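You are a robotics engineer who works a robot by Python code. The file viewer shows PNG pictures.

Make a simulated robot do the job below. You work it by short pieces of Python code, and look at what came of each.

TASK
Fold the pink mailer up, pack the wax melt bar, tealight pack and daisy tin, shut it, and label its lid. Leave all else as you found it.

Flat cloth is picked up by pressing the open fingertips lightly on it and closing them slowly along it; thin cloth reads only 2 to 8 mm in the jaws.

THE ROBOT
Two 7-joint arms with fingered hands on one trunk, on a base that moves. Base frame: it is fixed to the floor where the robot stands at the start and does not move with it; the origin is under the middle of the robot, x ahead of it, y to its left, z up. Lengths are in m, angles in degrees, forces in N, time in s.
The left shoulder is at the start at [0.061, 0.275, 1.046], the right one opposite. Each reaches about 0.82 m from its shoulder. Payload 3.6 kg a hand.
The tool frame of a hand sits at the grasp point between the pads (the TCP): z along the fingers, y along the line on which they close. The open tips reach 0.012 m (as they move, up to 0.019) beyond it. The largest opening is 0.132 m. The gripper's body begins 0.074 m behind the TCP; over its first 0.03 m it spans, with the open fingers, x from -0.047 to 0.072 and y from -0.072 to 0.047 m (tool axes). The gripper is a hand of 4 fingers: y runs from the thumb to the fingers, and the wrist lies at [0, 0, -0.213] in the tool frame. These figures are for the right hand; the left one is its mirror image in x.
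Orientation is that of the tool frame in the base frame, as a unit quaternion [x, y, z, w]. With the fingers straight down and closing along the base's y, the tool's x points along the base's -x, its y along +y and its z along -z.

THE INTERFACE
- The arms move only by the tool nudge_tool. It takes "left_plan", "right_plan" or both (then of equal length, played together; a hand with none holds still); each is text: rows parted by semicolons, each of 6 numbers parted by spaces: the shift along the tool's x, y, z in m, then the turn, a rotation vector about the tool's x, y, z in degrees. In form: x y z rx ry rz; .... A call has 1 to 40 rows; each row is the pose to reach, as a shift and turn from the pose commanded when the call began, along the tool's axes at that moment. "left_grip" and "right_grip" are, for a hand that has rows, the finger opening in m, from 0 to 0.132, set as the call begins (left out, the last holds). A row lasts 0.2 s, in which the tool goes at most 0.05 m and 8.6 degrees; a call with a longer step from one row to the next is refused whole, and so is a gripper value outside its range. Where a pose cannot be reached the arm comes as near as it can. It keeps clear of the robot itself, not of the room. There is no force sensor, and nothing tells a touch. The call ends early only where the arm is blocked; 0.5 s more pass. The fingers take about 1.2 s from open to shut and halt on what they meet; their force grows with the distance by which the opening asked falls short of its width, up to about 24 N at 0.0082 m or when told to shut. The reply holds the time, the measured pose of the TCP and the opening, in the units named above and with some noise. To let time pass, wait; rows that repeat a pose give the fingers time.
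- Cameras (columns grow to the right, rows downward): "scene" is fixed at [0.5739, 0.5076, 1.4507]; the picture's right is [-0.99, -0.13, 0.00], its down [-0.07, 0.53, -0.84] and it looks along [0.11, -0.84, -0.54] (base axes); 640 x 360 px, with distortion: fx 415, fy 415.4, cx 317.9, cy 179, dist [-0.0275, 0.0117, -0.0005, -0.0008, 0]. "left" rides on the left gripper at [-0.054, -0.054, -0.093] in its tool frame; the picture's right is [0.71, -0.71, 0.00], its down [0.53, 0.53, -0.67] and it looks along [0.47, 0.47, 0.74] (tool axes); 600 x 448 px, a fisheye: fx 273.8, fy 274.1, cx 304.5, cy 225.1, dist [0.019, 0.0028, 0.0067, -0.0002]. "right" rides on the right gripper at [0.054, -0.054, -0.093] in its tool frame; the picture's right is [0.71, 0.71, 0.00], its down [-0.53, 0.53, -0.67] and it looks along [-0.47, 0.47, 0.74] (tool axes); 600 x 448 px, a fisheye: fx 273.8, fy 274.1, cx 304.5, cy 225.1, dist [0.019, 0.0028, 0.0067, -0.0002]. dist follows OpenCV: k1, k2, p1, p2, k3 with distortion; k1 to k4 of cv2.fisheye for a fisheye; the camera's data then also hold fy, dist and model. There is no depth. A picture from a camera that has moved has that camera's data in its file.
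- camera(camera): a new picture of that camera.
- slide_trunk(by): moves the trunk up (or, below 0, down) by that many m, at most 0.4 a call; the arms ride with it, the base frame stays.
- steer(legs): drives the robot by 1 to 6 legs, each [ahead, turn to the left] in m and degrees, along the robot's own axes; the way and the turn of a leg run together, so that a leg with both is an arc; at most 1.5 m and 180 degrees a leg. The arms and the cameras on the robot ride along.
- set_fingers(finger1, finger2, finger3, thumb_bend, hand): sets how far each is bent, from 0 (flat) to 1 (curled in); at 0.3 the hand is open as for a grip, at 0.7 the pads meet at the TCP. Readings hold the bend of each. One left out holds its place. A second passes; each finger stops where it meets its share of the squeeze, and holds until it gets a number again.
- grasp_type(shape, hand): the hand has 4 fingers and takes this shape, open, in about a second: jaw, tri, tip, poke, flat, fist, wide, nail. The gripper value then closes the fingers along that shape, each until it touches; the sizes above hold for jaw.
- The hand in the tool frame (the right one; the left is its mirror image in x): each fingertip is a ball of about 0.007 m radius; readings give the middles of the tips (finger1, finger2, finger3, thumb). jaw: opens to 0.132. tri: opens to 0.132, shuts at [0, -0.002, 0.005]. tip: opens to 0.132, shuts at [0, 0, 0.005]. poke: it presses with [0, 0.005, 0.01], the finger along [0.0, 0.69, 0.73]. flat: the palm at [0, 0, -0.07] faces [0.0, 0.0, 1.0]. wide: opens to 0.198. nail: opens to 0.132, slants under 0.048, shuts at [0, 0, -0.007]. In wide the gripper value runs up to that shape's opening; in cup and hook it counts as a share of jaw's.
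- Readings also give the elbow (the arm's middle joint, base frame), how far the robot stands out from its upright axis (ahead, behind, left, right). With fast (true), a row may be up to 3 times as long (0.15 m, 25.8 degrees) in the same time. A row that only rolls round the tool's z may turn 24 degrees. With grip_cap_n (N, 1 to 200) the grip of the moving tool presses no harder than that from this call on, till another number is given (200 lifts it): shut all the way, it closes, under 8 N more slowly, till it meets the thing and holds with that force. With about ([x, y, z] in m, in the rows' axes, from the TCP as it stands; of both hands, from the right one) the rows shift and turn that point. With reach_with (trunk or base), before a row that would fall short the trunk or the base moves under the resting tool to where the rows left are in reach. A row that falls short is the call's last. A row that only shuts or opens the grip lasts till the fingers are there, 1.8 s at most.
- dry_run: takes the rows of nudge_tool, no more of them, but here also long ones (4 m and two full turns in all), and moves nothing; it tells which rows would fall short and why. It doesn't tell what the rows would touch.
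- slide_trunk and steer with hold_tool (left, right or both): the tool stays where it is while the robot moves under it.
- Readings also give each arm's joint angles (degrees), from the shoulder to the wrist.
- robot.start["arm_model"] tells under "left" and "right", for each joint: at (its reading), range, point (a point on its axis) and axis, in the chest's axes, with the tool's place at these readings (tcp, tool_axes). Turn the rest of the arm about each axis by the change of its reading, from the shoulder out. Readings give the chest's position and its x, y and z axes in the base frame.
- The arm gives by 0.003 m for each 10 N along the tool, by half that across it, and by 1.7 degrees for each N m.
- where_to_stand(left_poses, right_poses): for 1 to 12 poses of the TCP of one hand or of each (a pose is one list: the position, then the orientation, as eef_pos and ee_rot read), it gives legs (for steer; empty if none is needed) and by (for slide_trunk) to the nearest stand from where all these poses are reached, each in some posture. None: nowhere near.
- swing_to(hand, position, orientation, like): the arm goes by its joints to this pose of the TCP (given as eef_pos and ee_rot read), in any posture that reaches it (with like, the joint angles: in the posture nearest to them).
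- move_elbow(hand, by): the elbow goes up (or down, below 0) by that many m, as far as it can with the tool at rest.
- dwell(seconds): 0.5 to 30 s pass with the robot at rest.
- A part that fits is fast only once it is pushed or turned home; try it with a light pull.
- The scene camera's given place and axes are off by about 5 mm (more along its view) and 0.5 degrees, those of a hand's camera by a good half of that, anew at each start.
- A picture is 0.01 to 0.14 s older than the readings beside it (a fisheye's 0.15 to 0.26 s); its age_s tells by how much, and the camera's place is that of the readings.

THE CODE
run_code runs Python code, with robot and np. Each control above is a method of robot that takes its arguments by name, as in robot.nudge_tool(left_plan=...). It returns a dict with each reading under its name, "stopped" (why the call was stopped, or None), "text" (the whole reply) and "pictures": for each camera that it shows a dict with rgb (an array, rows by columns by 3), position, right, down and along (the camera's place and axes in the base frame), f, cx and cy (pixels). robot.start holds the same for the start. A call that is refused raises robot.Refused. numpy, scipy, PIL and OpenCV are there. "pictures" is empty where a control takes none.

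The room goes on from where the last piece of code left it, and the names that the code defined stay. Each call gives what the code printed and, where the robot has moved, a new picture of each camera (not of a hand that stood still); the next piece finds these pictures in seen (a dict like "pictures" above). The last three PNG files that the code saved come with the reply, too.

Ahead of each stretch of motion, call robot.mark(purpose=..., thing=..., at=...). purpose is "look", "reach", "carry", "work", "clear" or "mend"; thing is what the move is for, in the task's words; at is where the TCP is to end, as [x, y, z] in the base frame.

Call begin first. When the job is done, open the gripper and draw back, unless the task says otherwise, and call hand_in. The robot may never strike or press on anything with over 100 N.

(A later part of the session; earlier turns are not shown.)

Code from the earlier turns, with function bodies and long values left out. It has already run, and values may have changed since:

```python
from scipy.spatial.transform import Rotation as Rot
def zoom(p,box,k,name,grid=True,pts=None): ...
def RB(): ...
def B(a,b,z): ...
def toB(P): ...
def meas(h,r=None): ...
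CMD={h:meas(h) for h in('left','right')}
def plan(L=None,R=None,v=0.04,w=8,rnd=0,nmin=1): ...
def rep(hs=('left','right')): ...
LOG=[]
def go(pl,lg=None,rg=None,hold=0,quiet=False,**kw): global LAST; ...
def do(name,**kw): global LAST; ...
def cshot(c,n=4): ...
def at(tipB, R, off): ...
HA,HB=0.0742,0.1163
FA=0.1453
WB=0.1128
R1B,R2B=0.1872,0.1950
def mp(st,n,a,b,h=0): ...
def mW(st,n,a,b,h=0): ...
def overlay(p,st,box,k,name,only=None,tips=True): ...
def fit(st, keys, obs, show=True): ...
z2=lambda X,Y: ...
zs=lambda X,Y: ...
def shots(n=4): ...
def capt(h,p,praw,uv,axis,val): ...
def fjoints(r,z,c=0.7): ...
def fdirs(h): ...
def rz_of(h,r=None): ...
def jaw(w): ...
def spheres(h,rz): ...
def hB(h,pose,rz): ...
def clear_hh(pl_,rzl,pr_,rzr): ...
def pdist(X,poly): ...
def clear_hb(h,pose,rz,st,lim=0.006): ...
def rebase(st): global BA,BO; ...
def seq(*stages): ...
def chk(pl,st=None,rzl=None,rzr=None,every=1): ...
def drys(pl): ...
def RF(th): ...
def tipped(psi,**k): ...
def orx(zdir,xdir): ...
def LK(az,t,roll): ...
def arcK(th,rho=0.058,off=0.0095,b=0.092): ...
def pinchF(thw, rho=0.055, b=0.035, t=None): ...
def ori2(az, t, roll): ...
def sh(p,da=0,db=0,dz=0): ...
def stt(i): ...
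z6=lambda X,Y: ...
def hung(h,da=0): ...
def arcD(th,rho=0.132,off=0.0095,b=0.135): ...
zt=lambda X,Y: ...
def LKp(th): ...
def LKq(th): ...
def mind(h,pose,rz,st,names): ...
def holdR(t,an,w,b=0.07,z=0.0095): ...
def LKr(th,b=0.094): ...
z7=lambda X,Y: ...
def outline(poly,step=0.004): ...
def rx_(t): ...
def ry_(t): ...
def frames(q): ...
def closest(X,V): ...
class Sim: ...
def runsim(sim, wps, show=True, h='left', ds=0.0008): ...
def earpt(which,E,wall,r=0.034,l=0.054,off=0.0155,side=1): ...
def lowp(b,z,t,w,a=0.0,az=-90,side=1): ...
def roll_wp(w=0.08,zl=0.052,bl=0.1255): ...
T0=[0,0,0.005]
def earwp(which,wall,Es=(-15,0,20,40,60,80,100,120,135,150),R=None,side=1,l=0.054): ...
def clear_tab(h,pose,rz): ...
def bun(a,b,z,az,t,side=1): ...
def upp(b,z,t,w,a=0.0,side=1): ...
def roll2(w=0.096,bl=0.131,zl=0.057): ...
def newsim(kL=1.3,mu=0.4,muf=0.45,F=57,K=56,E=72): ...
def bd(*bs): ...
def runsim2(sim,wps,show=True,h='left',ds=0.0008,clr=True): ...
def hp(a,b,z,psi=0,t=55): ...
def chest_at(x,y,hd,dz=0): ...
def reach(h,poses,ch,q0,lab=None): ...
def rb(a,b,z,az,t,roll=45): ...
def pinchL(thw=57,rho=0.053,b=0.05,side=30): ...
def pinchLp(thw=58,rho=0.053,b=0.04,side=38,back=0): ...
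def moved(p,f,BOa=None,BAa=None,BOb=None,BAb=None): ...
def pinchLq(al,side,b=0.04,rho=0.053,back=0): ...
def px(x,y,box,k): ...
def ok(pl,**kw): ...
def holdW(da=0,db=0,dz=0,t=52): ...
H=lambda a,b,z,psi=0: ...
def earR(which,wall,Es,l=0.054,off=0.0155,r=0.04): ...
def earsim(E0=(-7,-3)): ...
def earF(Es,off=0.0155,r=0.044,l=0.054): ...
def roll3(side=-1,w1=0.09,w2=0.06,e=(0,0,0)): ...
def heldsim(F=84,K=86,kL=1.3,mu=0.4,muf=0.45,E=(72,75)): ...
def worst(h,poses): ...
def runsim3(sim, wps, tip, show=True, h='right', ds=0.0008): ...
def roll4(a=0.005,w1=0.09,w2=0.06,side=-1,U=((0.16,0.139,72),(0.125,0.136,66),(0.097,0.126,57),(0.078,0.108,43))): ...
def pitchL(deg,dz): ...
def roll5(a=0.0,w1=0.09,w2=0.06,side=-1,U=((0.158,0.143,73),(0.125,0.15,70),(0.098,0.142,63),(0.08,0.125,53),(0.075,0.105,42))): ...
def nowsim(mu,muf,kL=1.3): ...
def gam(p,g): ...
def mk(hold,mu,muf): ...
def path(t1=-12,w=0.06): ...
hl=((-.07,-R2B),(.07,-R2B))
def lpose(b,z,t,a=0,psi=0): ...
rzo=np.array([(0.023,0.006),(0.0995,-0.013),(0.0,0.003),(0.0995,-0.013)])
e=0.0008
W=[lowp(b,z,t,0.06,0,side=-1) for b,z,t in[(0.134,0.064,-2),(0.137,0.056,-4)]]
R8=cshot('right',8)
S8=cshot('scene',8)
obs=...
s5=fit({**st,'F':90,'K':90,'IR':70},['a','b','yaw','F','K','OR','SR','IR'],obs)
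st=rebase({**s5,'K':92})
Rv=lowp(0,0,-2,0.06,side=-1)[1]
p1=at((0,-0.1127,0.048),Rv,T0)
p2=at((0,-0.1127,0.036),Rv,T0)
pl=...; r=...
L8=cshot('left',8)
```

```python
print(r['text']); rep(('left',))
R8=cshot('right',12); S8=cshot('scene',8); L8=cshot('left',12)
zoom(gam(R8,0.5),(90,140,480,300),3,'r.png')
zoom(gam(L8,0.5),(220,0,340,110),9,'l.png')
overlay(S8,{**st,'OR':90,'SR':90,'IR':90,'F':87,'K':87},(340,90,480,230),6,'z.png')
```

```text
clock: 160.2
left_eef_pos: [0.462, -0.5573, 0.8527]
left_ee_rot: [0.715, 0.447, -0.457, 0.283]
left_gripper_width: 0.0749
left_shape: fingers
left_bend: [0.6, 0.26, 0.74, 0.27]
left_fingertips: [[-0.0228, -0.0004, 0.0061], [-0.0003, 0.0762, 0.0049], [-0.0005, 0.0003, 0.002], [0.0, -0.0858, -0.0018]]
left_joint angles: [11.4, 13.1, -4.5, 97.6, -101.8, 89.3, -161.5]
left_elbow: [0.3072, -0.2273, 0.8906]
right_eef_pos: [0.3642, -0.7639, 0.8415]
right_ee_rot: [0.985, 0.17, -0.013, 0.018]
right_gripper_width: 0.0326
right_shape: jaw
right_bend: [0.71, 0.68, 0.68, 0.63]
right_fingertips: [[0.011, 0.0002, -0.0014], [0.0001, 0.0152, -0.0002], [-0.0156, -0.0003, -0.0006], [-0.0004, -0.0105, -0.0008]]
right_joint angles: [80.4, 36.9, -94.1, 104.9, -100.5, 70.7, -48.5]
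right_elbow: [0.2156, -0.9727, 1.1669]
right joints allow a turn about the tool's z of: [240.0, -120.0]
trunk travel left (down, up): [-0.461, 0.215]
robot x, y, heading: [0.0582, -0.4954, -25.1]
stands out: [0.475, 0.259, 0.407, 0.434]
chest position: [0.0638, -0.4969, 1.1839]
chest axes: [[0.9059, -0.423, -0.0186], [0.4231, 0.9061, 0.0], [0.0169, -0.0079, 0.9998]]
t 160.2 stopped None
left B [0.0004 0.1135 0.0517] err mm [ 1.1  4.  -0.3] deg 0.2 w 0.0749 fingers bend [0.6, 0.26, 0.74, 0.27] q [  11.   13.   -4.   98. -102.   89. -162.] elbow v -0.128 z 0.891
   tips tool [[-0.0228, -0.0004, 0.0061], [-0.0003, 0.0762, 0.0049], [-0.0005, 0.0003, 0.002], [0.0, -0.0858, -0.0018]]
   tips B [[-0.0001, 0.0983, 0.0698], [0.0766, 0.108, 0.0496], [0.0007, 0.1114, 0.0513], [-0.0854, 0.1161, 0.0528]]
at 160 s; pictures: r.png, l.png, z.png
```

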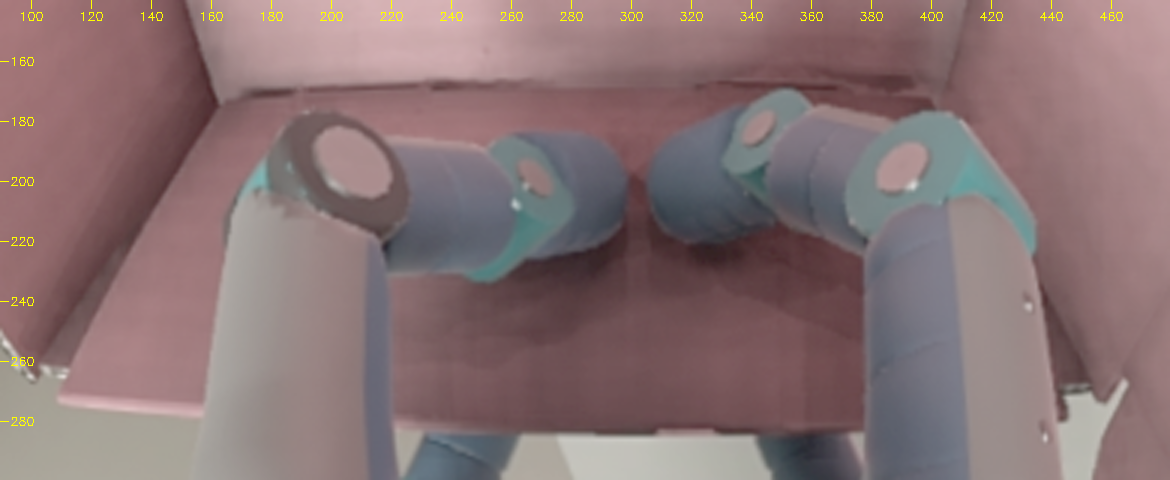

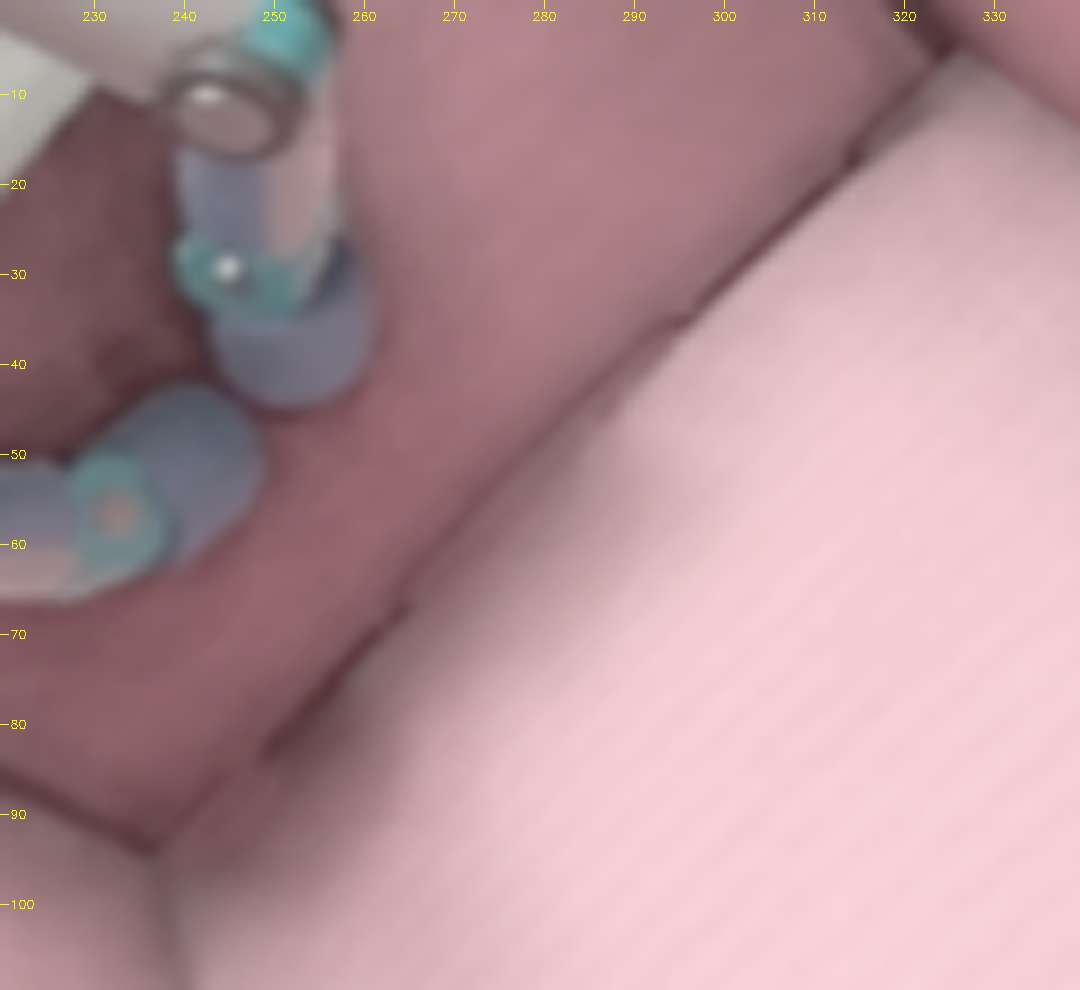

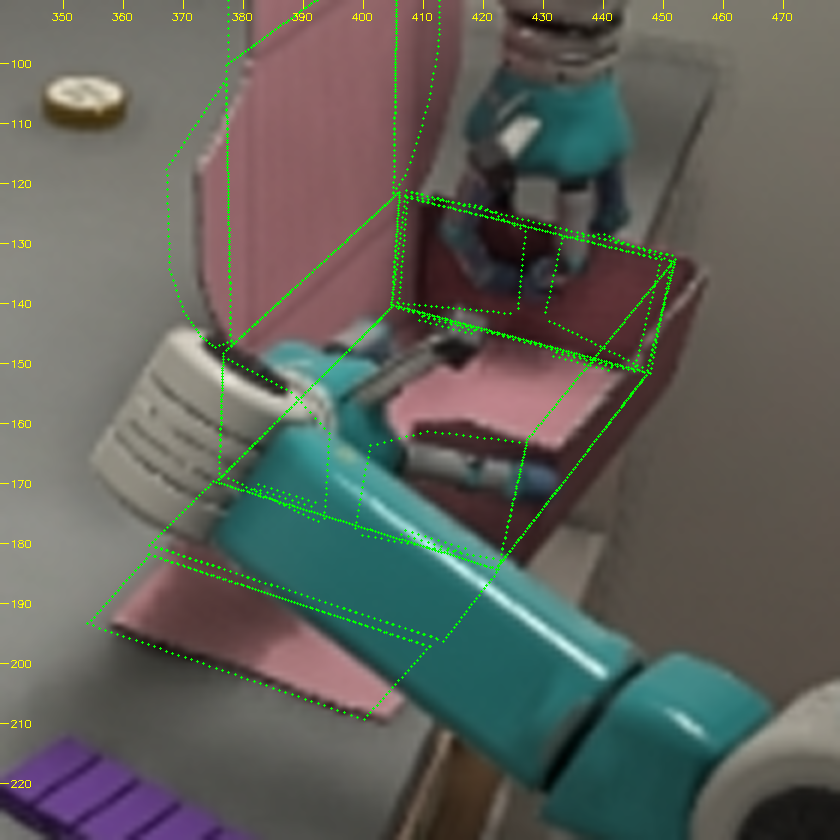

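```python
zoom(gam(R8,0.5),(150,150,250,190),12,'r.png'); zoom(gam(R8,0.5),(320,150,420,190),12,'r2.png'); zoom(gam(R8,0.5),(90,245,190,295),12,'r3.png')
print([l for r_ in LOG for l in r_['text'].split('\n') if 'click' in l or 'hear' in l or 'sound' in l])
```

```text
[]
at 160 s; pictures: r.png, r2.png, r3.png
```

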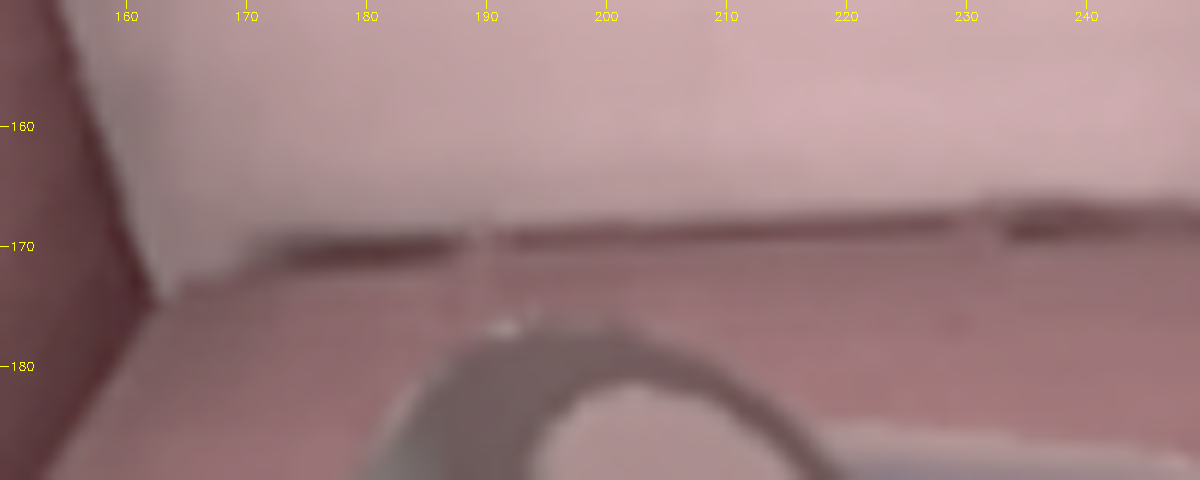

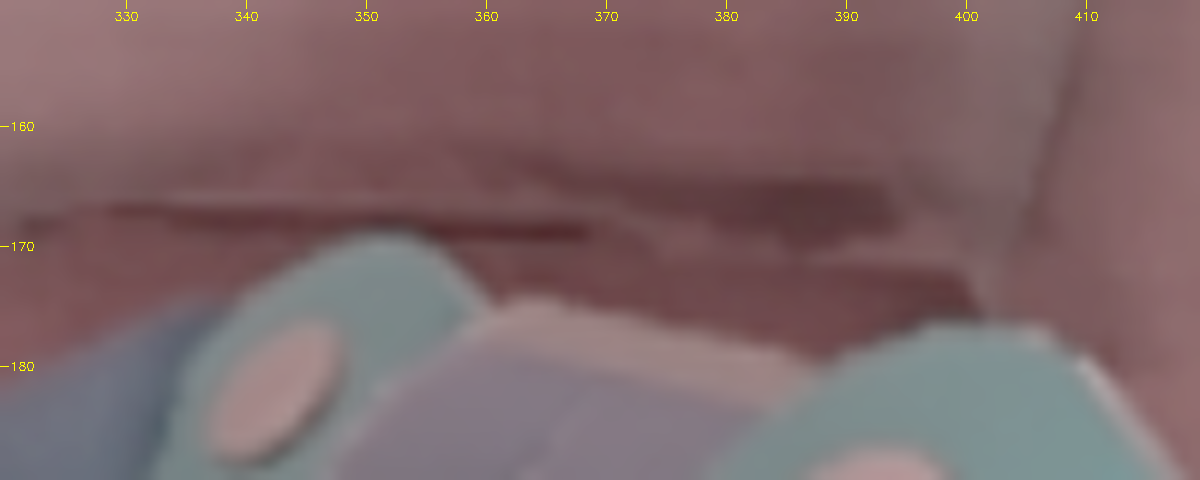

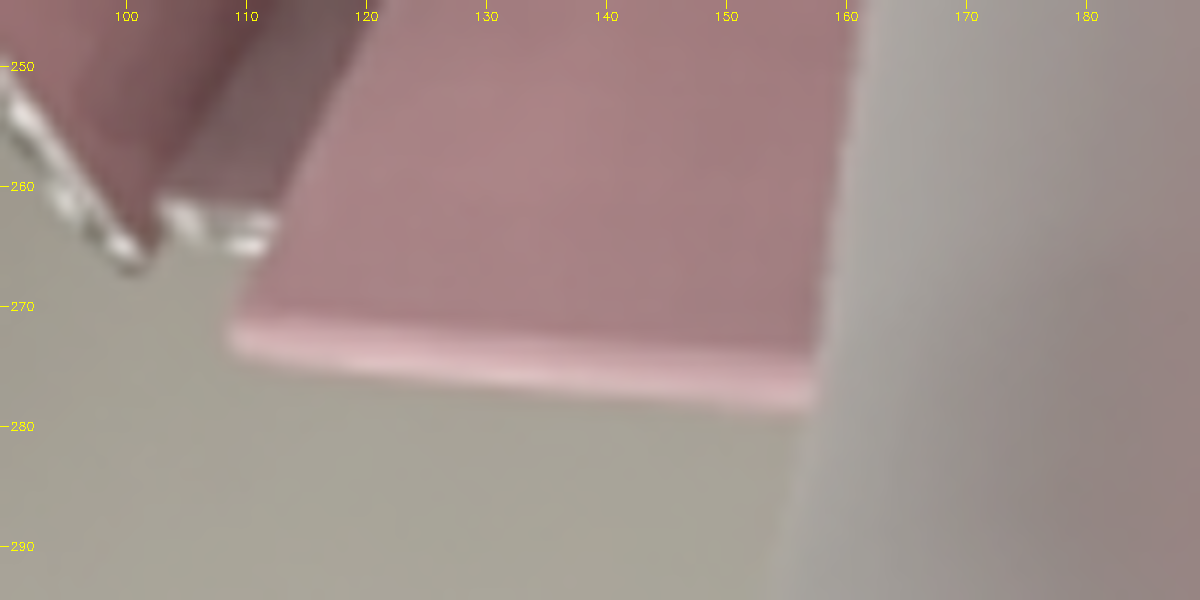

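```python
obsR=[(R8,'IR',-0.0686,-0.263,(163,174.5)),(R8,'IR',0.0686,-0.263,(400,172.5)),(R8,'IR',-0.0715,-0.195,(109,272.5)),(R8,'IR',*hl,(300,283)),
(R8,'F',-FA,-WB,(101,266)),(R8,'F',(-FA,-.1),(-FA,.1),(10,115)),(R8,'K',FA,-WB,(459,273)),(R8,'K',(FA,-.1),(FA,.1),(545,80)),
(R8,'base',(-HA+e,-.1),(-HA+e,.1),(121,5)),(R8,'base',(-HA+e,-.1),(-HA+e,.1),(160,165)),(R8,'base',(HA-e,-.1),(HA-e,.1),(437,5)),(R8,'base',(HA-e,-.1),(HA-e,.1),(407,160))]
obsL=[(L8,'IR',0.0686,-0.263,(236.5,94)),(L8,'IR',-0.0686,-0.263,(325,5)),(L8,'IR',0.0715,-0.195,(186.5,65)),(L8,'base',0.055,-0.1094,(249,84)),(L8,'base',0.024,-0.1094,(265,67)),(L8,'base',-0.024,-0.1094,(294,36)),(L8,'base',-0.055,-0.1094,(315,17)),
(L8,'base',(HA-e,-.1),(HA-e,.1),(261,195)),(L8,'base',(-HA+e,-.1),(-HA+e,.1),(410,69)),(L8,'K',(FA,-.1),(FA,.1),(182,150)),(L8,'F',-FA,WB,(470,33))]
obsS=[(S8,'IL',0.0686,0.263,(358,193.5)),(S8,'IL',-0.0686,0.263,(404.5,209.5))]
s0={**st,'F':87,'K':89,'OR':89,'SR':55,'IR':125}
for o in(obsR,obsL,obsR+obsL+obsS):
    s7=fit(s0,['a','b','yaw','F','K','OR','SR','IR'],o); z_={**s7,'a':0,'b':0,'yaw':0}; print(mp(z_,'IR',0,-R2B).round(4),mp(z_,'IR',0,-0.263).round(4))
```

```text
{'a': -0.0122, 'b': -0.0029, 'yaw': -0.2, 'F': 85.2, 'K': 86.4, 'OR': 88.4, 'SR': 61.0, 'IR': 116.6} res [0.2 1.4 0.5 0.7 0.6 0.3 3.3 2.4 1.8 0.5 0.2 0.3]
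[ 0.     -0.1115  0.0768] [ 0.     -0.1069  0.009 ]
{'a': -0.0113, 'b': 0.0008, 'yaw': -1.3, 'F': 83.5, 'K': 89.2, 'OR': 86.8, 'SR': 78.1, 'IR': 98.8} res [0.5 1.  0.7 2.4 0.6 1.8 1.9 0.3 0.7 0.  0.6]
[ 0.     -0.1127  0.0748] [ 0.     -0.1052  0.0072]
{'a': -0.012, 'b': -0.0003, 'yaw': -0.5, 'F': 85.3, 'K': 86.9, 'OR': 85.0, 'SR': 71.1, 'IR': 109.0} res [1.1 0.4 1.6 1.1 5.3 0.5 5.5 1.4 1.5 0.8 0.  0.1 2.2 3.5 2.1 3.1 0.5 0.9
 0.7 1.4 0.9 1.1 6.4 1.1 1.5]
[ 0.     -0.1153  0.0758] [ 0.     -0.1095  0.008 ]
at 160 s; pictures: none, as the robot has not moved
```

```python
p3=sh(CMD['right'],0,-0.001,-0.008)
pl=plan(R=[p3],v=0.003,w=5); assert ok(pl)
robot.mark(purpose='work',thing='press the right inner wall of the pink mailer down into its slots',at=list(map(float,p3[0])))
r=go(pl,rg=0.0,hold=1); print([l for l in r['text'].split('\n') if not l.startswith(('left_','right_'))])
R8=cshot('right',12); L8=cshot('left',12)
zoom(gam(R8,0.5),(90,140,480,310),3,'r.png')
zoom(gam(L8,0.5),(170,0,340,110),7,'l.png')
```

```text
t 161.3 stopped None
right B [ 0.0011 -0.115   0.0406] err mm [ 1.1 -1.5  7.6] deg 0.7 w 0.0311 jaw bend [0.71, 0.68, 0.68, 0.64] q [  80.   37.  -94.  105. -101.   71.  -48.] elbow v -0.868 z 1.167
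   tips tool [[0.011, 0.0002, -0.0014], [0.0001, 0.0152, -0.0002], [-0.0152, -0.0001, -0.0001], [-0.0004, -0.0105, -0.0008]]
   tips B [[0.009, -0.1074, 0.0417], [0.0119, -0.1257, 0.0413], [-0.0097, -0.1257, 0.0411], [-0.0066, -0.1079, 0.041]]
['clock: 161.3', "right joints allow a turn about the tool's z of: [240.0, -120.0]", 'trunk travel left (down, up): [-0.461, 0.215]', 'robot x, y, heading: [0.0581, -0.4954, -25.1]', 'stands out: [0.475, 0.259, 0.407, 0.433]', 'chest position: [0.0624, -0.4961, 1.1836]', 'chest axes: [[0.906, -0.423, -0.0171], [0.4231, 0.9061, -0.0001], [0.0156, -0.0072, 0.9999]]']
at 161 s; pictures: scene, left, r.png, l.png
```

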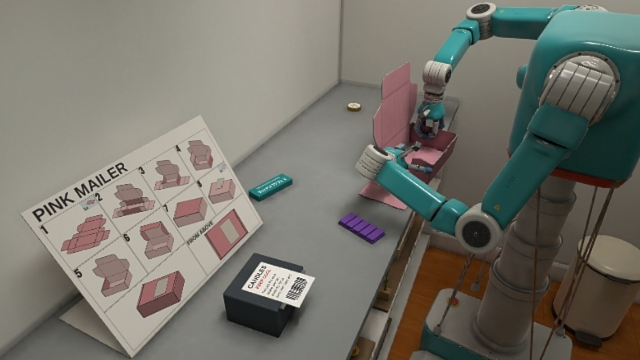

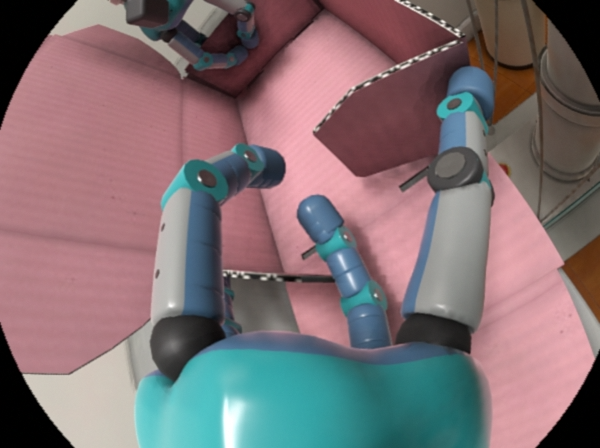

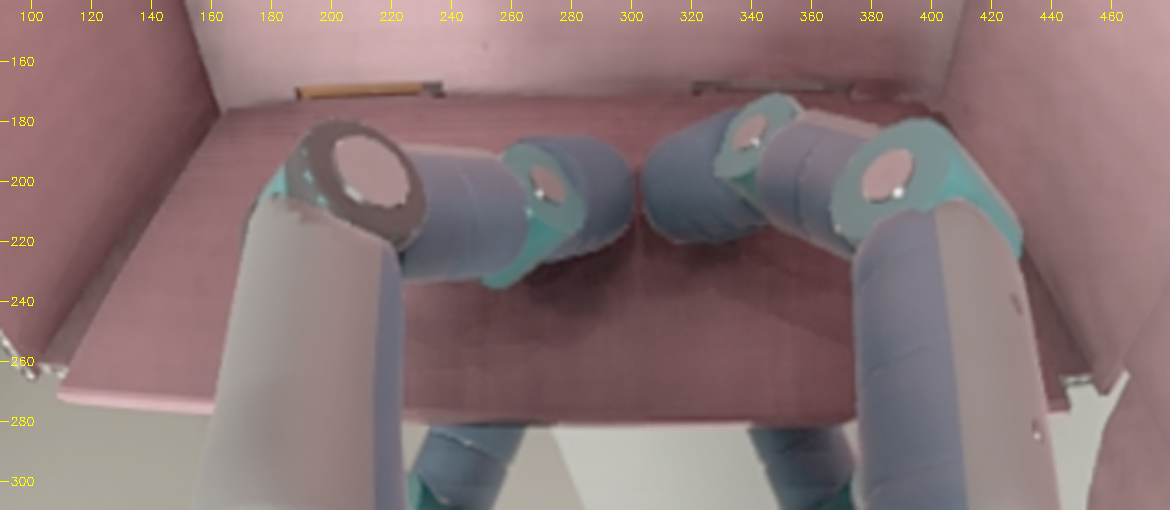

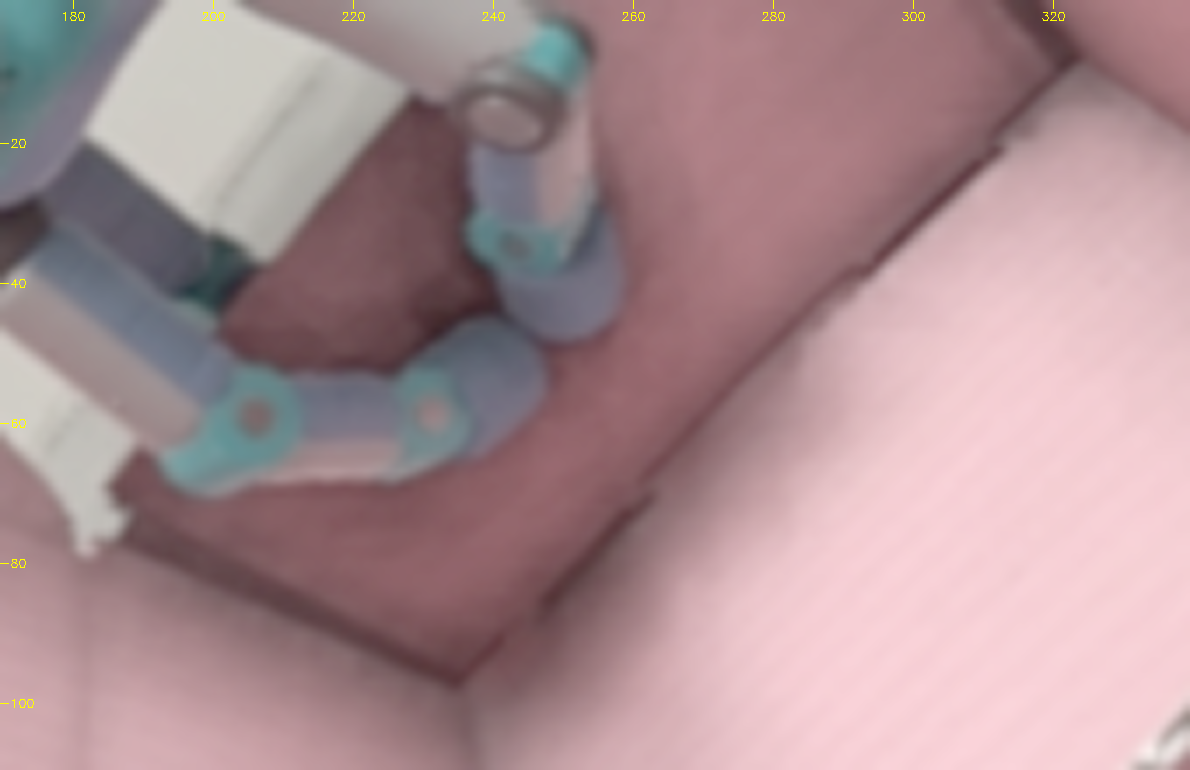

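```python
R8=cshot('right',24)
zoom(gam(R8,0.6),(155,155,255,190),12,'r.png'); zoom(gam(R8,0.5),(310,155,410,190),12,'r2.png')
obsR=[(R8,'IR',-0.0686,-0.263,(163.5,177)),(R8,'IR',0.0686,-0.263,(400,175)),(R8,'IR',-0.0715,-0.195,(109,271)),(R8,'IR',0.0715,-0.195,(446,276)),(R8,'IR',*hl,(300,280.5)),
(R8,'F',-FA,-WB,(101,266)),(R8,'F',(-FA,-.1),(-FA,.1),(10,115)),(R8,'K',FA,-WB,(458,271)),
(R8,'base',(-HA+e,-.1),(-HA+e,.1),(152,141)),(R8,'base',(HA-e,-.1),(HA-e,.1),(411,141)),(R8,'base',-0.055,-0.107,(188,169)),(R8,'base',-0.024,-0.107,(237,167)),(R8,'base',0.024,-0.107,(321,167)),(R8,'base',0.055,-0.107,(373,168))]
s7=fit(s0,['a','b','yaw','F','K','OR','SR','IR'],obsR); z_={**s7,'a':0,'b':0,'yaw':0}; print(mp(z_,'IR',0,-R2B).round(4),mp(z_,'IR',0,-0.263).round(4))
s8=fit(s0,['a','b','z','yaw','F','K','OR','SR','IR'],obsR); z_={**s8,'a':0,'b':0,'yaw':0,'z':0.002}; print(mp(z_,'IR',0,-R2B).round(4),mp(z_,'IR',0,-0.263).round(4))
```

```text
{'a': -0.0114, 'b': -0.0044, 'yaw': -0.7, 'F': 83.7, 'K': 83.8, 'OR': 91.3, 'SR': 51.7, 'IR': 125.4} res [0.5 0.6 0.6 0.4 0.1 1.3 0.1 0.4 0.2 0.5 0.2 0.5 0.6 1. ]
[ 0.     -0.1084  0.0776] [ 0.     -0.1066  0.0096]
{'a': -0.0114, 'b': -0.0046, 'z': 0.0017, 'yaw': -0.7, 'F': 83.4, 'K': 83.7, 'OR': 91.7, 'SR': 48.4, 'IR': 128.3} res [0.5 0.6 0.6 0.4 0.1 1.  0.2 0.1 0.4 0.7 0.3 0.6 0.5 0.8]
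[ 0.     -0.1082  0.0779] [ 0.     -0.1063  0.0099]
at 161 s; pictures: r.png, r2.png
```

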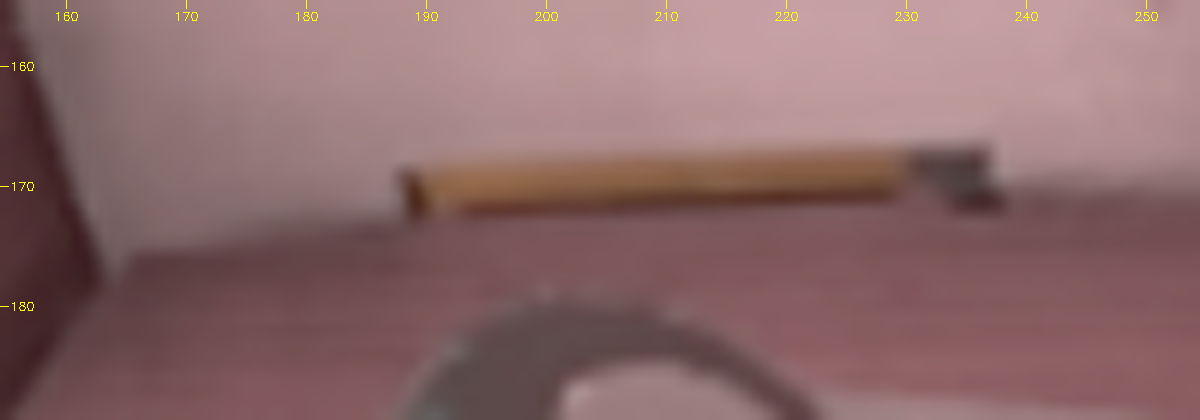

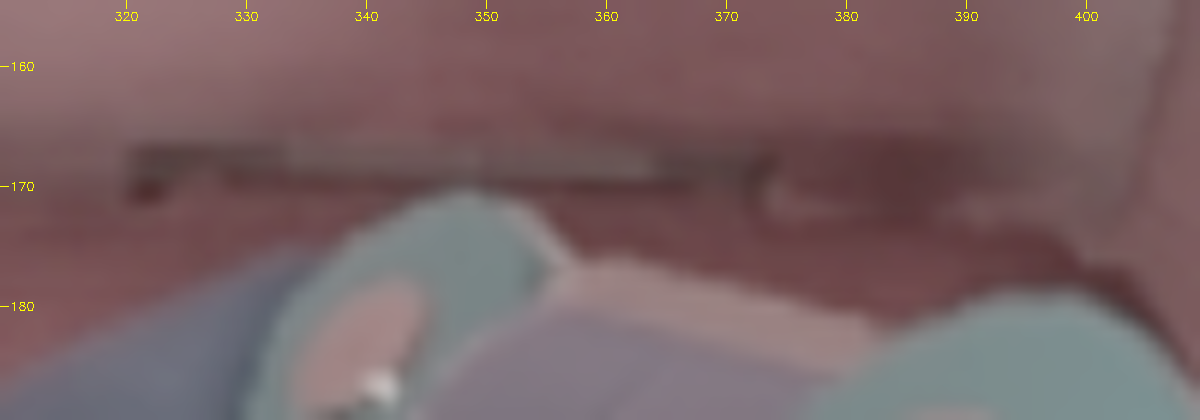

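```python
st=rebase({**s7,'FL':100}); rep()
tl=lpose(0.100,0.052,65,a=-0.001)
print(clear_hb('left',tl,rzo,{**st,'F':83,'K':83,'FL':75},0.005))
for t in(-25,-35): print(t,ok(plan(R=[at((0.012,-0.1125,0.034),lowp(0,0,t,0.06,side=-1)[1],[0,0,0])],v=0.012,w=5)))
robot.mark(purpose='mend',thing='hold the front and back walls of the pink mailer upright again',at=list(map(float,tl[0])))
r=do('set_fingers',thumb_bend=0.08,finger2=0.0,hand='left'); rep(('left',))
S,L,R=shots()
```

```text
t 161.3 stopped None
left B [0.0081 0.1169 0.0513] err mm [-1.2  2.9 -0.7] deg 0.6 w 0.0712 fingers bend [0.6, 0.25, 0.73, 0.3] q [  12.   13.   -5.   97. -102.   90. -162.] elbow v -0.128 z 0.891
   tips tool [[-0.0228, -0.0004, 0.0061], [0.0002, 0.0772, 0.004], [0.0029, 0.0002, 0.0016], [-0.0001, -0.0835, 0.0007]]
   tips B [[0.0077, 0.1017, 0.0694], [0.0852, 0.1128, 0.0489], [0.0083, 0.1167, 0.048], [-0.0754, 0.1168, 0.0517]]
right B [ 0.0138 -0.1105  0.0406] err mm [ 1.1 -1.5  7.6] deg 0.7 w 0.0311 jaw bend [0.71, 0.68, 0.68, 0.64] q [  80.   37.  -94.  105. -101.   71.  -48.] elbow v -0.868 z 1.167
   tips tool [[0.011, 0.0002, -0.0014], [0.0001, 0.0152, -0.0002], [-0.0152, -0.0001, -0.0001], [-0.0004, -0.0105, -0.0008]]
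   tips B [[0.0217, -0.1027, 0.0417], [0.0248, -0.121, 0.0413], [0.0031, -0.1213, 0.0411], [0.0061, -0.1034, 0.041]]
['FL-f3m 1', 'KL-f3m 4']
-25 True
-35 True
t 163.0 stopped None
left B [0.0083 0.1146 0.0514] err mm [-1.   0.6 -0.6] deg 0.1 w 0.0859 fingers bend [0.6, 0.04, 0.74, 0.15] q [  11.   13.   -5.   98. -102.   89. -162.] elbow v -0.126 z 0.892
   tips tool [[-0.0228, -0.0004, 0.0061], [-0.0004, 0.0957, -0.0093], [0.0005, 0.0007, 0.0009], [0.0001, -0.097, -0.0101]]
   tips B [[0.008, 0.0994, 0.0695], [0.104, 0.1229, 0.0555], [0.009, 0.1139, 0.0506], [-0.0887, 0.1237, 0.0557]]
at 163 s; pictures: scene, left
```

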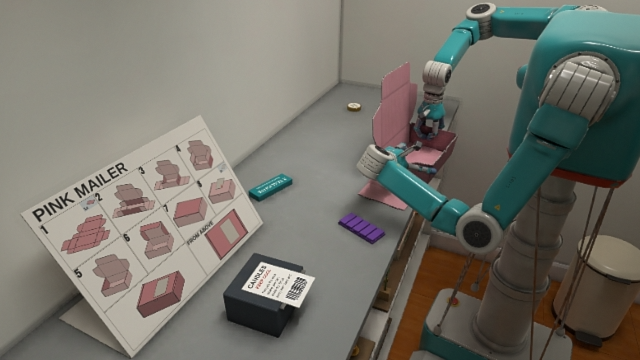

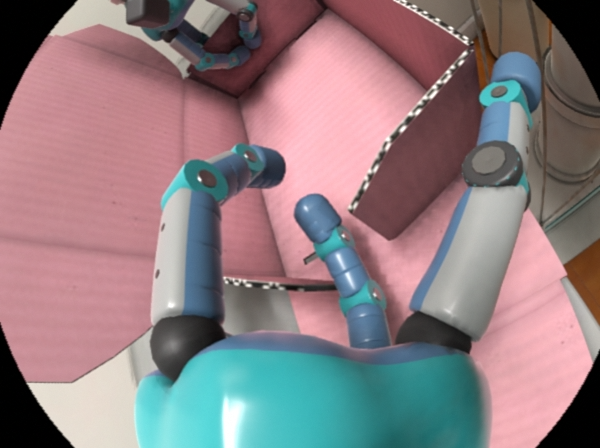

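```python
tl=lpose(0.100,0.052,65,a=0.0)
pl=plan(L=[sh(tl,0,0.008,0),tl],v=0.012,w=6); assert ok(pl)
r=go(pl,quiet=True)
r=do('set_fingers',thumb_bend=0.28,finger2=0.235,hand='left'); rep()
R8=cshot('right',12); L8=cshot('left',8)
zoom(gam(R8,0.5),(0,60,600,310),2,'r.png')
```

```text
t 164.9 stopped None
left B [-0.0039  0.1046  0.0512] err mm [-3.9  4.6 -0.8] deg 1.1 w 0.0741 fingers bend [0.6, 0.08, 0.74, 0.25] q [  10.   12.   -6.   99. -103.   89. -161.] elbow v -0.132 z 0.889
   tips tool [[-0.0228, -0.0004, 0.0061], [0.0003, 0.0937, -0.0084], [0.0005, 0.0007, 0.0009], [-0.0003, -0.0857, -0.0005]]
   tips B [[-0.0045, 0.0895, 0.0693], [0.0899, 0.1107, 0.0539], [-0.0033, 0.104, 0.0504], [-0.0896, 0.1064, 0.0522]]
right B [ 0.0131 -0.1102  0.0408] err mm [ 0.4 -1.2  7.8] deg 0.7 w 0.0311 jaw bend [0.71, 0.68, 0.68, 0.64] q [  80.   37.  -94.  105. -101.   70.  -48.] elbow v -0.868 z 1.167
   tips tool [[0.011, 0.0002, -0.0014], [0.0001, 0.0152, -0.0002], [-0.0139, -0.0003, 0.0001], [-0.0004, -0.0105, -0.0008]]
   tips B [[0.021, -0.1024, 0.0419], [0.024, -0.1207, 0.0416], [0.0032, -0.1199, 0.041], [0.0054, -0.1031, 0.0412]]
at 165 s; pictures: scene, left, r.png
```

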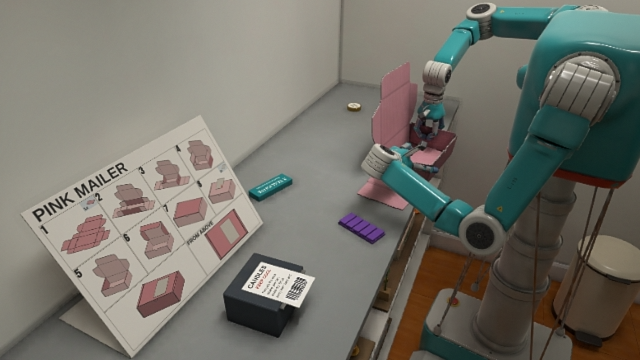

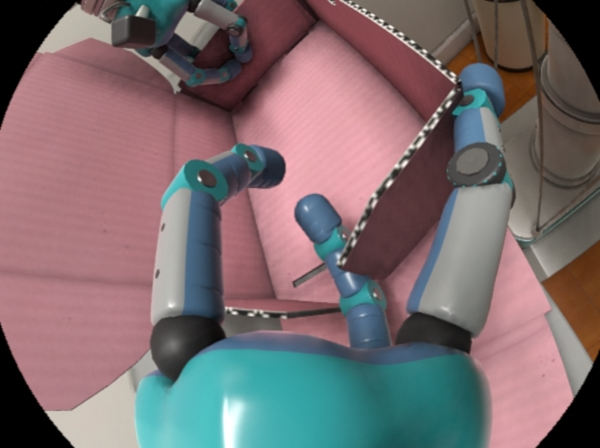

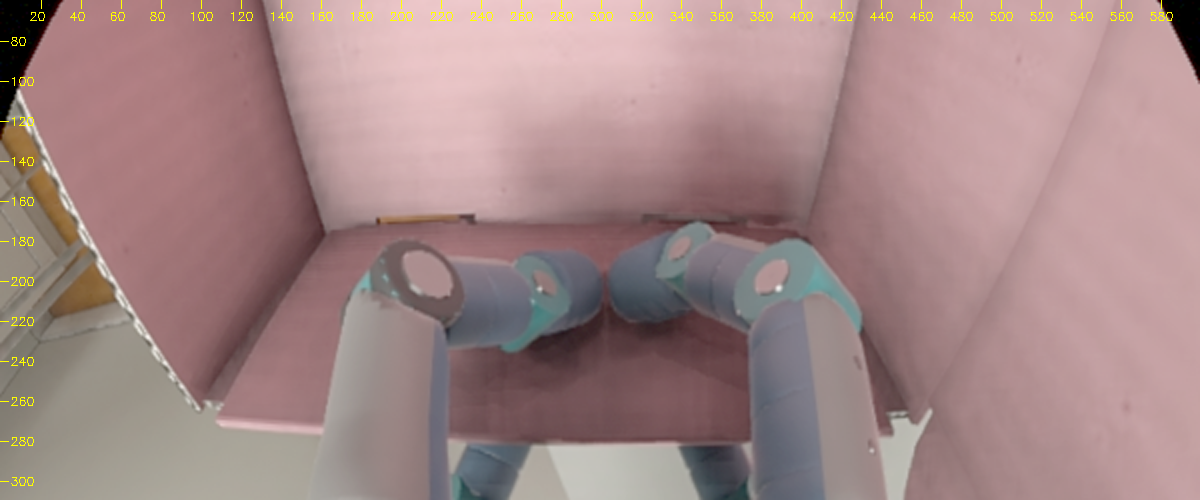

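```python
P0=toB(CMD['right'][0]); print(P0, fjoints(0.015,0.0,1.0), fjoints(0.015,0.0,0.7))
Rm=CMD['right'][1]
ax=RB()@np.array([1.,0,0])
def rock(p,d,dz=0): return (p[0]+[0,0,dz],Rot.from_rotvec(ax*np.radians(d)).as_matrix()@p[1])
pq=rock(CMD['right'],-24,-0.002); print((RB().T@pq[1][:,2]).round(3))
pl=plan(R=[pq],v=0.01,w=4); assert ok(pl); print(worst('right',[pq]))
robot.mark(purpose='work',thing='press the right inner wall of the pink mailer down into its slots',at=list(map(float,pq[0])))
r=go(pl); rep(('left',)); print([l for l in r['text'].split('\n') if not l.startswith(('left_','right_'))])
R8=cshot('right',16); L8=cshot('left',12)
zoom(gam(R8,0.5),(60,140,540,380),2,'r.png')
zoom(gam(L8,0.5),(160,0,340,130),6,'l.png')
```

```text
[ 0.01271833 -0.10898519  0.03299695] [array([ 0.037, -0.082]), array([ 0.04429855, -0.0365827 ]), array([ 0.032102  , -0.01027217]), array([0.015, 0.   ])] [array([ 0.037, -0.082]), array([ 0.0453869 , -0.03677103]), array([ 0.03155158, -0.01128409]), array([0.015, 0.   ])]
[ 0.    -0.438 -0.899]
[-0.796]
t 166.5 stopped None
right B [ 0.0131 -0.1084  0.039 ] err mm [0.4 0.6 8. ] deg 0.9 w 0.0322 jaw bend [0.71, 0.65, 0.66, 0.63] q [  86.   20. -100.   91.  -96.   88.  -46.] elbow v -0.780 z 1.165
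   tips tool [[0.0112, 0.0001, -0.002], [0.0007, 0.0164, 0.0024], [-0.0166, -0.0004, 0.0017], [-0.0011, -0.0101, -0.0016]]
   tips B [[0.0211, -0.1004, 0.0375], [0.0253, -0.1193, 0.0417], [0.0012, -0.1196, 0.0423], [0.0052, -0.102, 0.0377]]
t 166.5 stopped None
left B [-0.0036  0.1048  0.0511] err mm [-3.6  4.8 -0.9] deg 0.9 w 0.0741 fingers bend [0.6, 0.08, 0.74, 0.25] q [  10.   12.   -6.   99. -103.   89. -161.] elbow v -0.132 z 0.889
   tips tool [[-0.0228, -0.0004, 0.0061], [0.0004, 0.0941, -0.0067], [0.0005, 0.0007, 0.0009], [-0.0003, -0.0857, -0.0005]]
   tips B [[-0.0042, 0.0896, 0.0692], [0.0906, 0.1095, 0.0532], [-0.0029, 0.1042, 0.0503], [-0.0893, 0.1065, 0.0519]]
['clock: 166.5', "right joints allow a turn about the tool's z of: [220.0, -120.0]", 'trunk travel left (down, up): [-0.461, 0.215]', 'robot x, y, heading: [0.0582, -0.4954, -25.1]', 'stands out: [0.481, 0.259, 0.403, 0.353]', 'chest position: [0.0617, -0.496, 1.1847]', 'chest axes: [[0.906, -0.423, -0.0168], [0.4231, 0.9061, -0.0007], [0.0156, -0.0065, 0.9999]]']
at 167 s; pictures: scene, right, r.png, l.png
```

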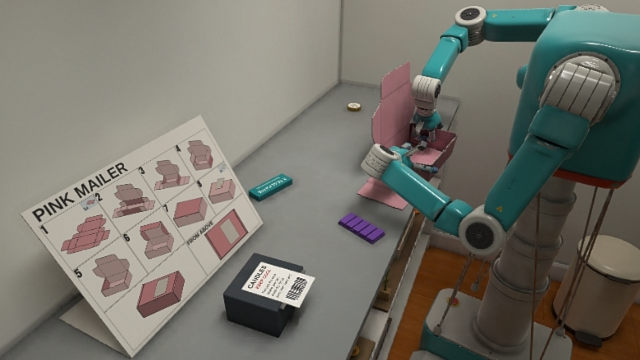

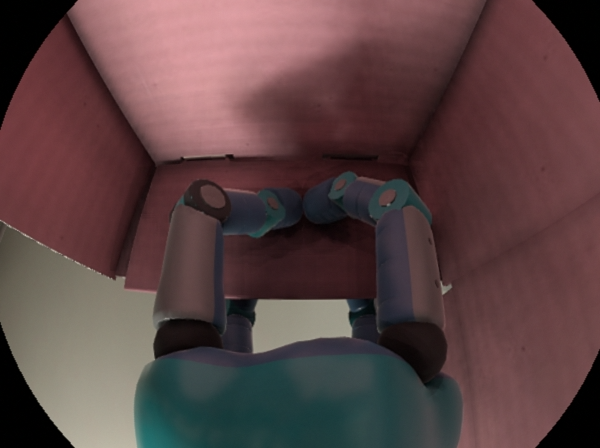

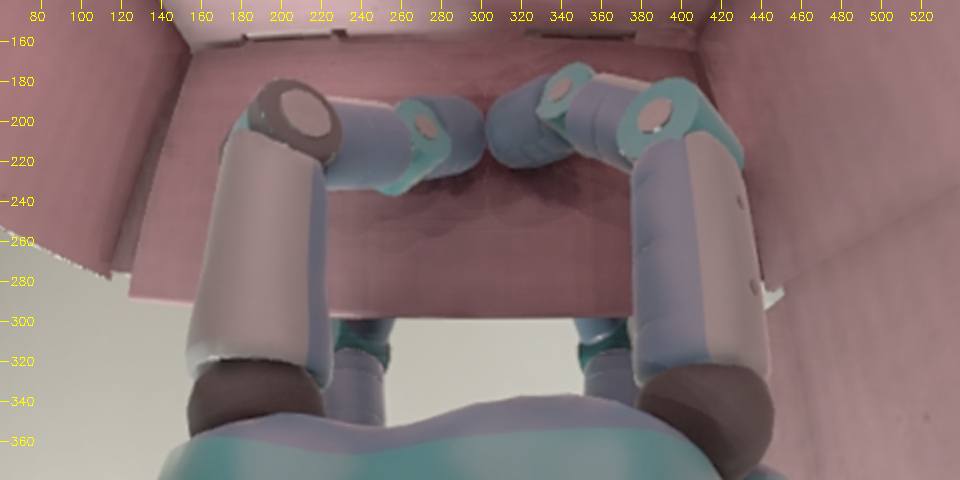

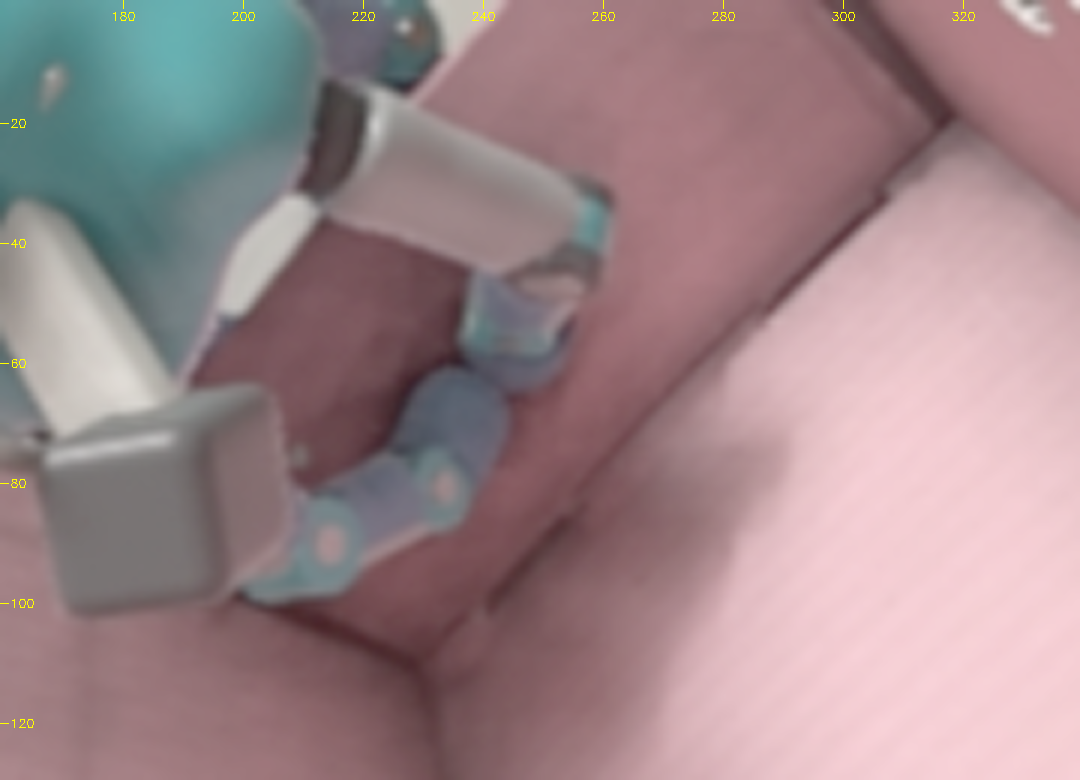

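```python
R8=cshot('right',24)
zoom(gam(R8,0.55),(145,143,245,178),12,'r.png'); zoom(gam(R8,0.45),(315,143,415,178),12,'r2.png'); zoom(gam(R8,0.55),(95,262,195,302),12,'r3.png')
```

```text
at 167 s; pictures: r.png, r2.png, r3.png
```

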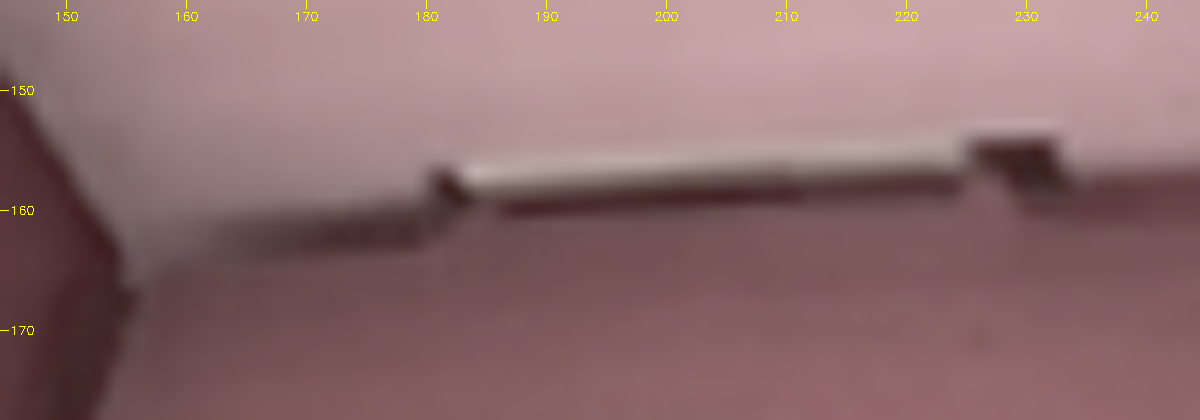

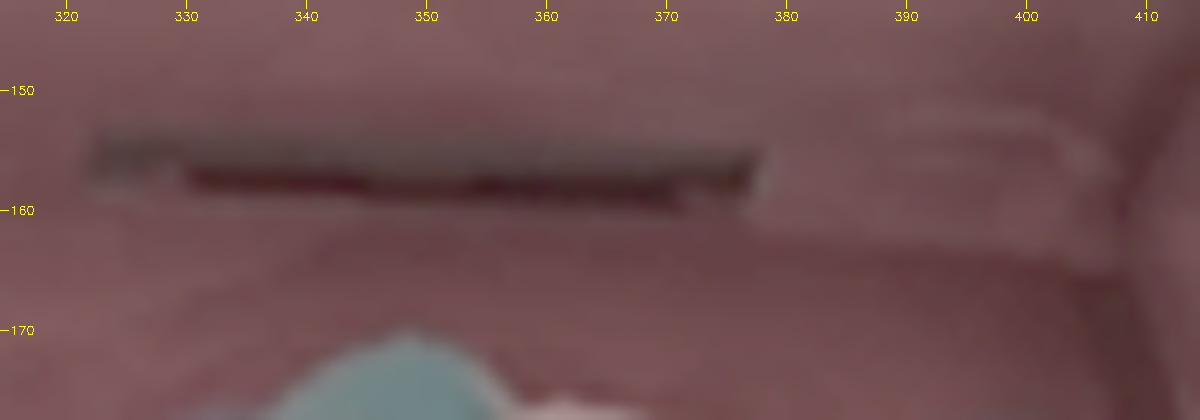

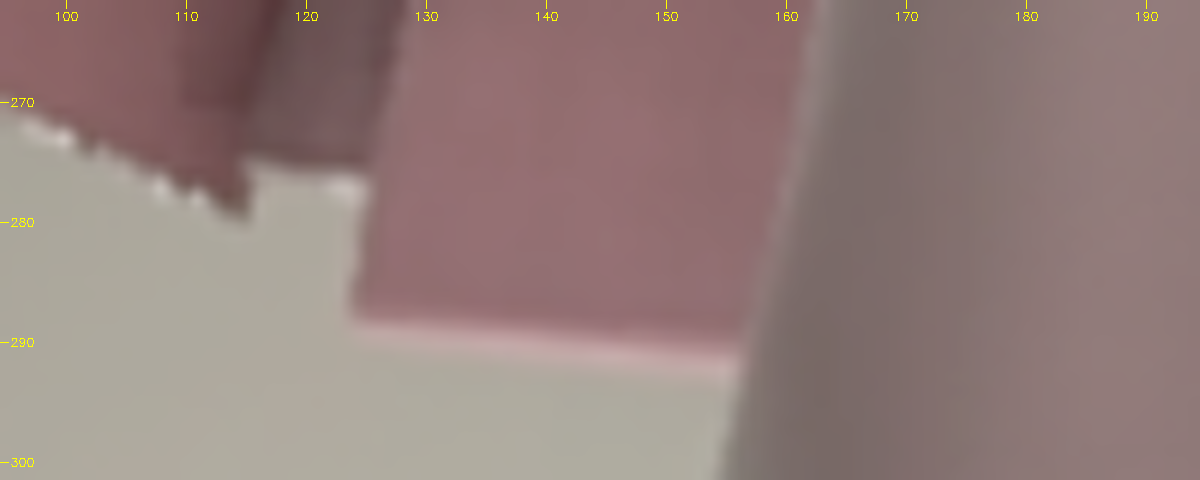

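```python
Rv6=lowp(0,0,5,0.06,side=-1)[1]
pr=(B(0.0125,-0.1095,0.046),Rv6)
pl=plan(R=[pr],v=0.01,w=6); assert ok(pl); print(worst('right',[pr]),len(pl['right']))
robot.mark(purpose='mend',thing='ease the pinch on the right wall of the pink mailer so the long walls come upright',at=list(map(float,pr[0])))
r=go(pl,rg=0.028); rep(('left',))
R8=cshot('right',12); L8=cshot('left',12)
zoom(gam(R8,0.6),(0,0,600,330),2,'r.png')
zoom(gam(L8,0.6),(160,0,500,200),3,'l.png')
```

```text
[-0.903] 6
t 168.3 stopped None
right B [ 0.0126 -0.1111  0.045 ] err mm [ 0.1 -1.6 -1. ] deg 0.5 w 0.0311 jaw bend [0.7, 0.65, 0.65, 0.63] q [  79.   42.  -93.  109. -101.   64.  -49.] elbow v -0.896 z 1.165
   tips tool [[0.0118, 0.0001, -0.0013], [-0.0001, 0.018, 0.0014], [-0.0184, -0.0003, 0.0018], [-0.0002, -0.0111, 0.0004]]
   tips B [[0.021, -0.103, 0.047], [0.0252, -0.1238, 0.0426], [-0.0007, -0.1237, 0.0422], [0.0046, -0.1034, 0.0452]]
t 168.3 stopped None
left B [0.001  0.1028 0.0511] err mm [ 1.   2.8 -0.9] deg 0.3 w 0.0735 fingers bend [0.6, 0.19, 0.75, 0.3] q [  10.   12.   -6.  100. -103.   88. -160.] elbow v -0.132 z 0.886
   tips tool [[-0.0228, -0.0004, 0.0061], [0.0004, 0.0846, -0.0009], [-0.0009, -0.0002, 0.0003], [0.0006, -0.0841, -0.0007]]
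   tips B [[0.0007, 0.0876, 0.0692], [0.0856, 0.1042, 0.0509], [0.0008, 0.1021, 0.0518], [-0.0831, 0.1033, 0.0511]]
at 169 s; pictures: scene, right, left, r.png, l.png
```

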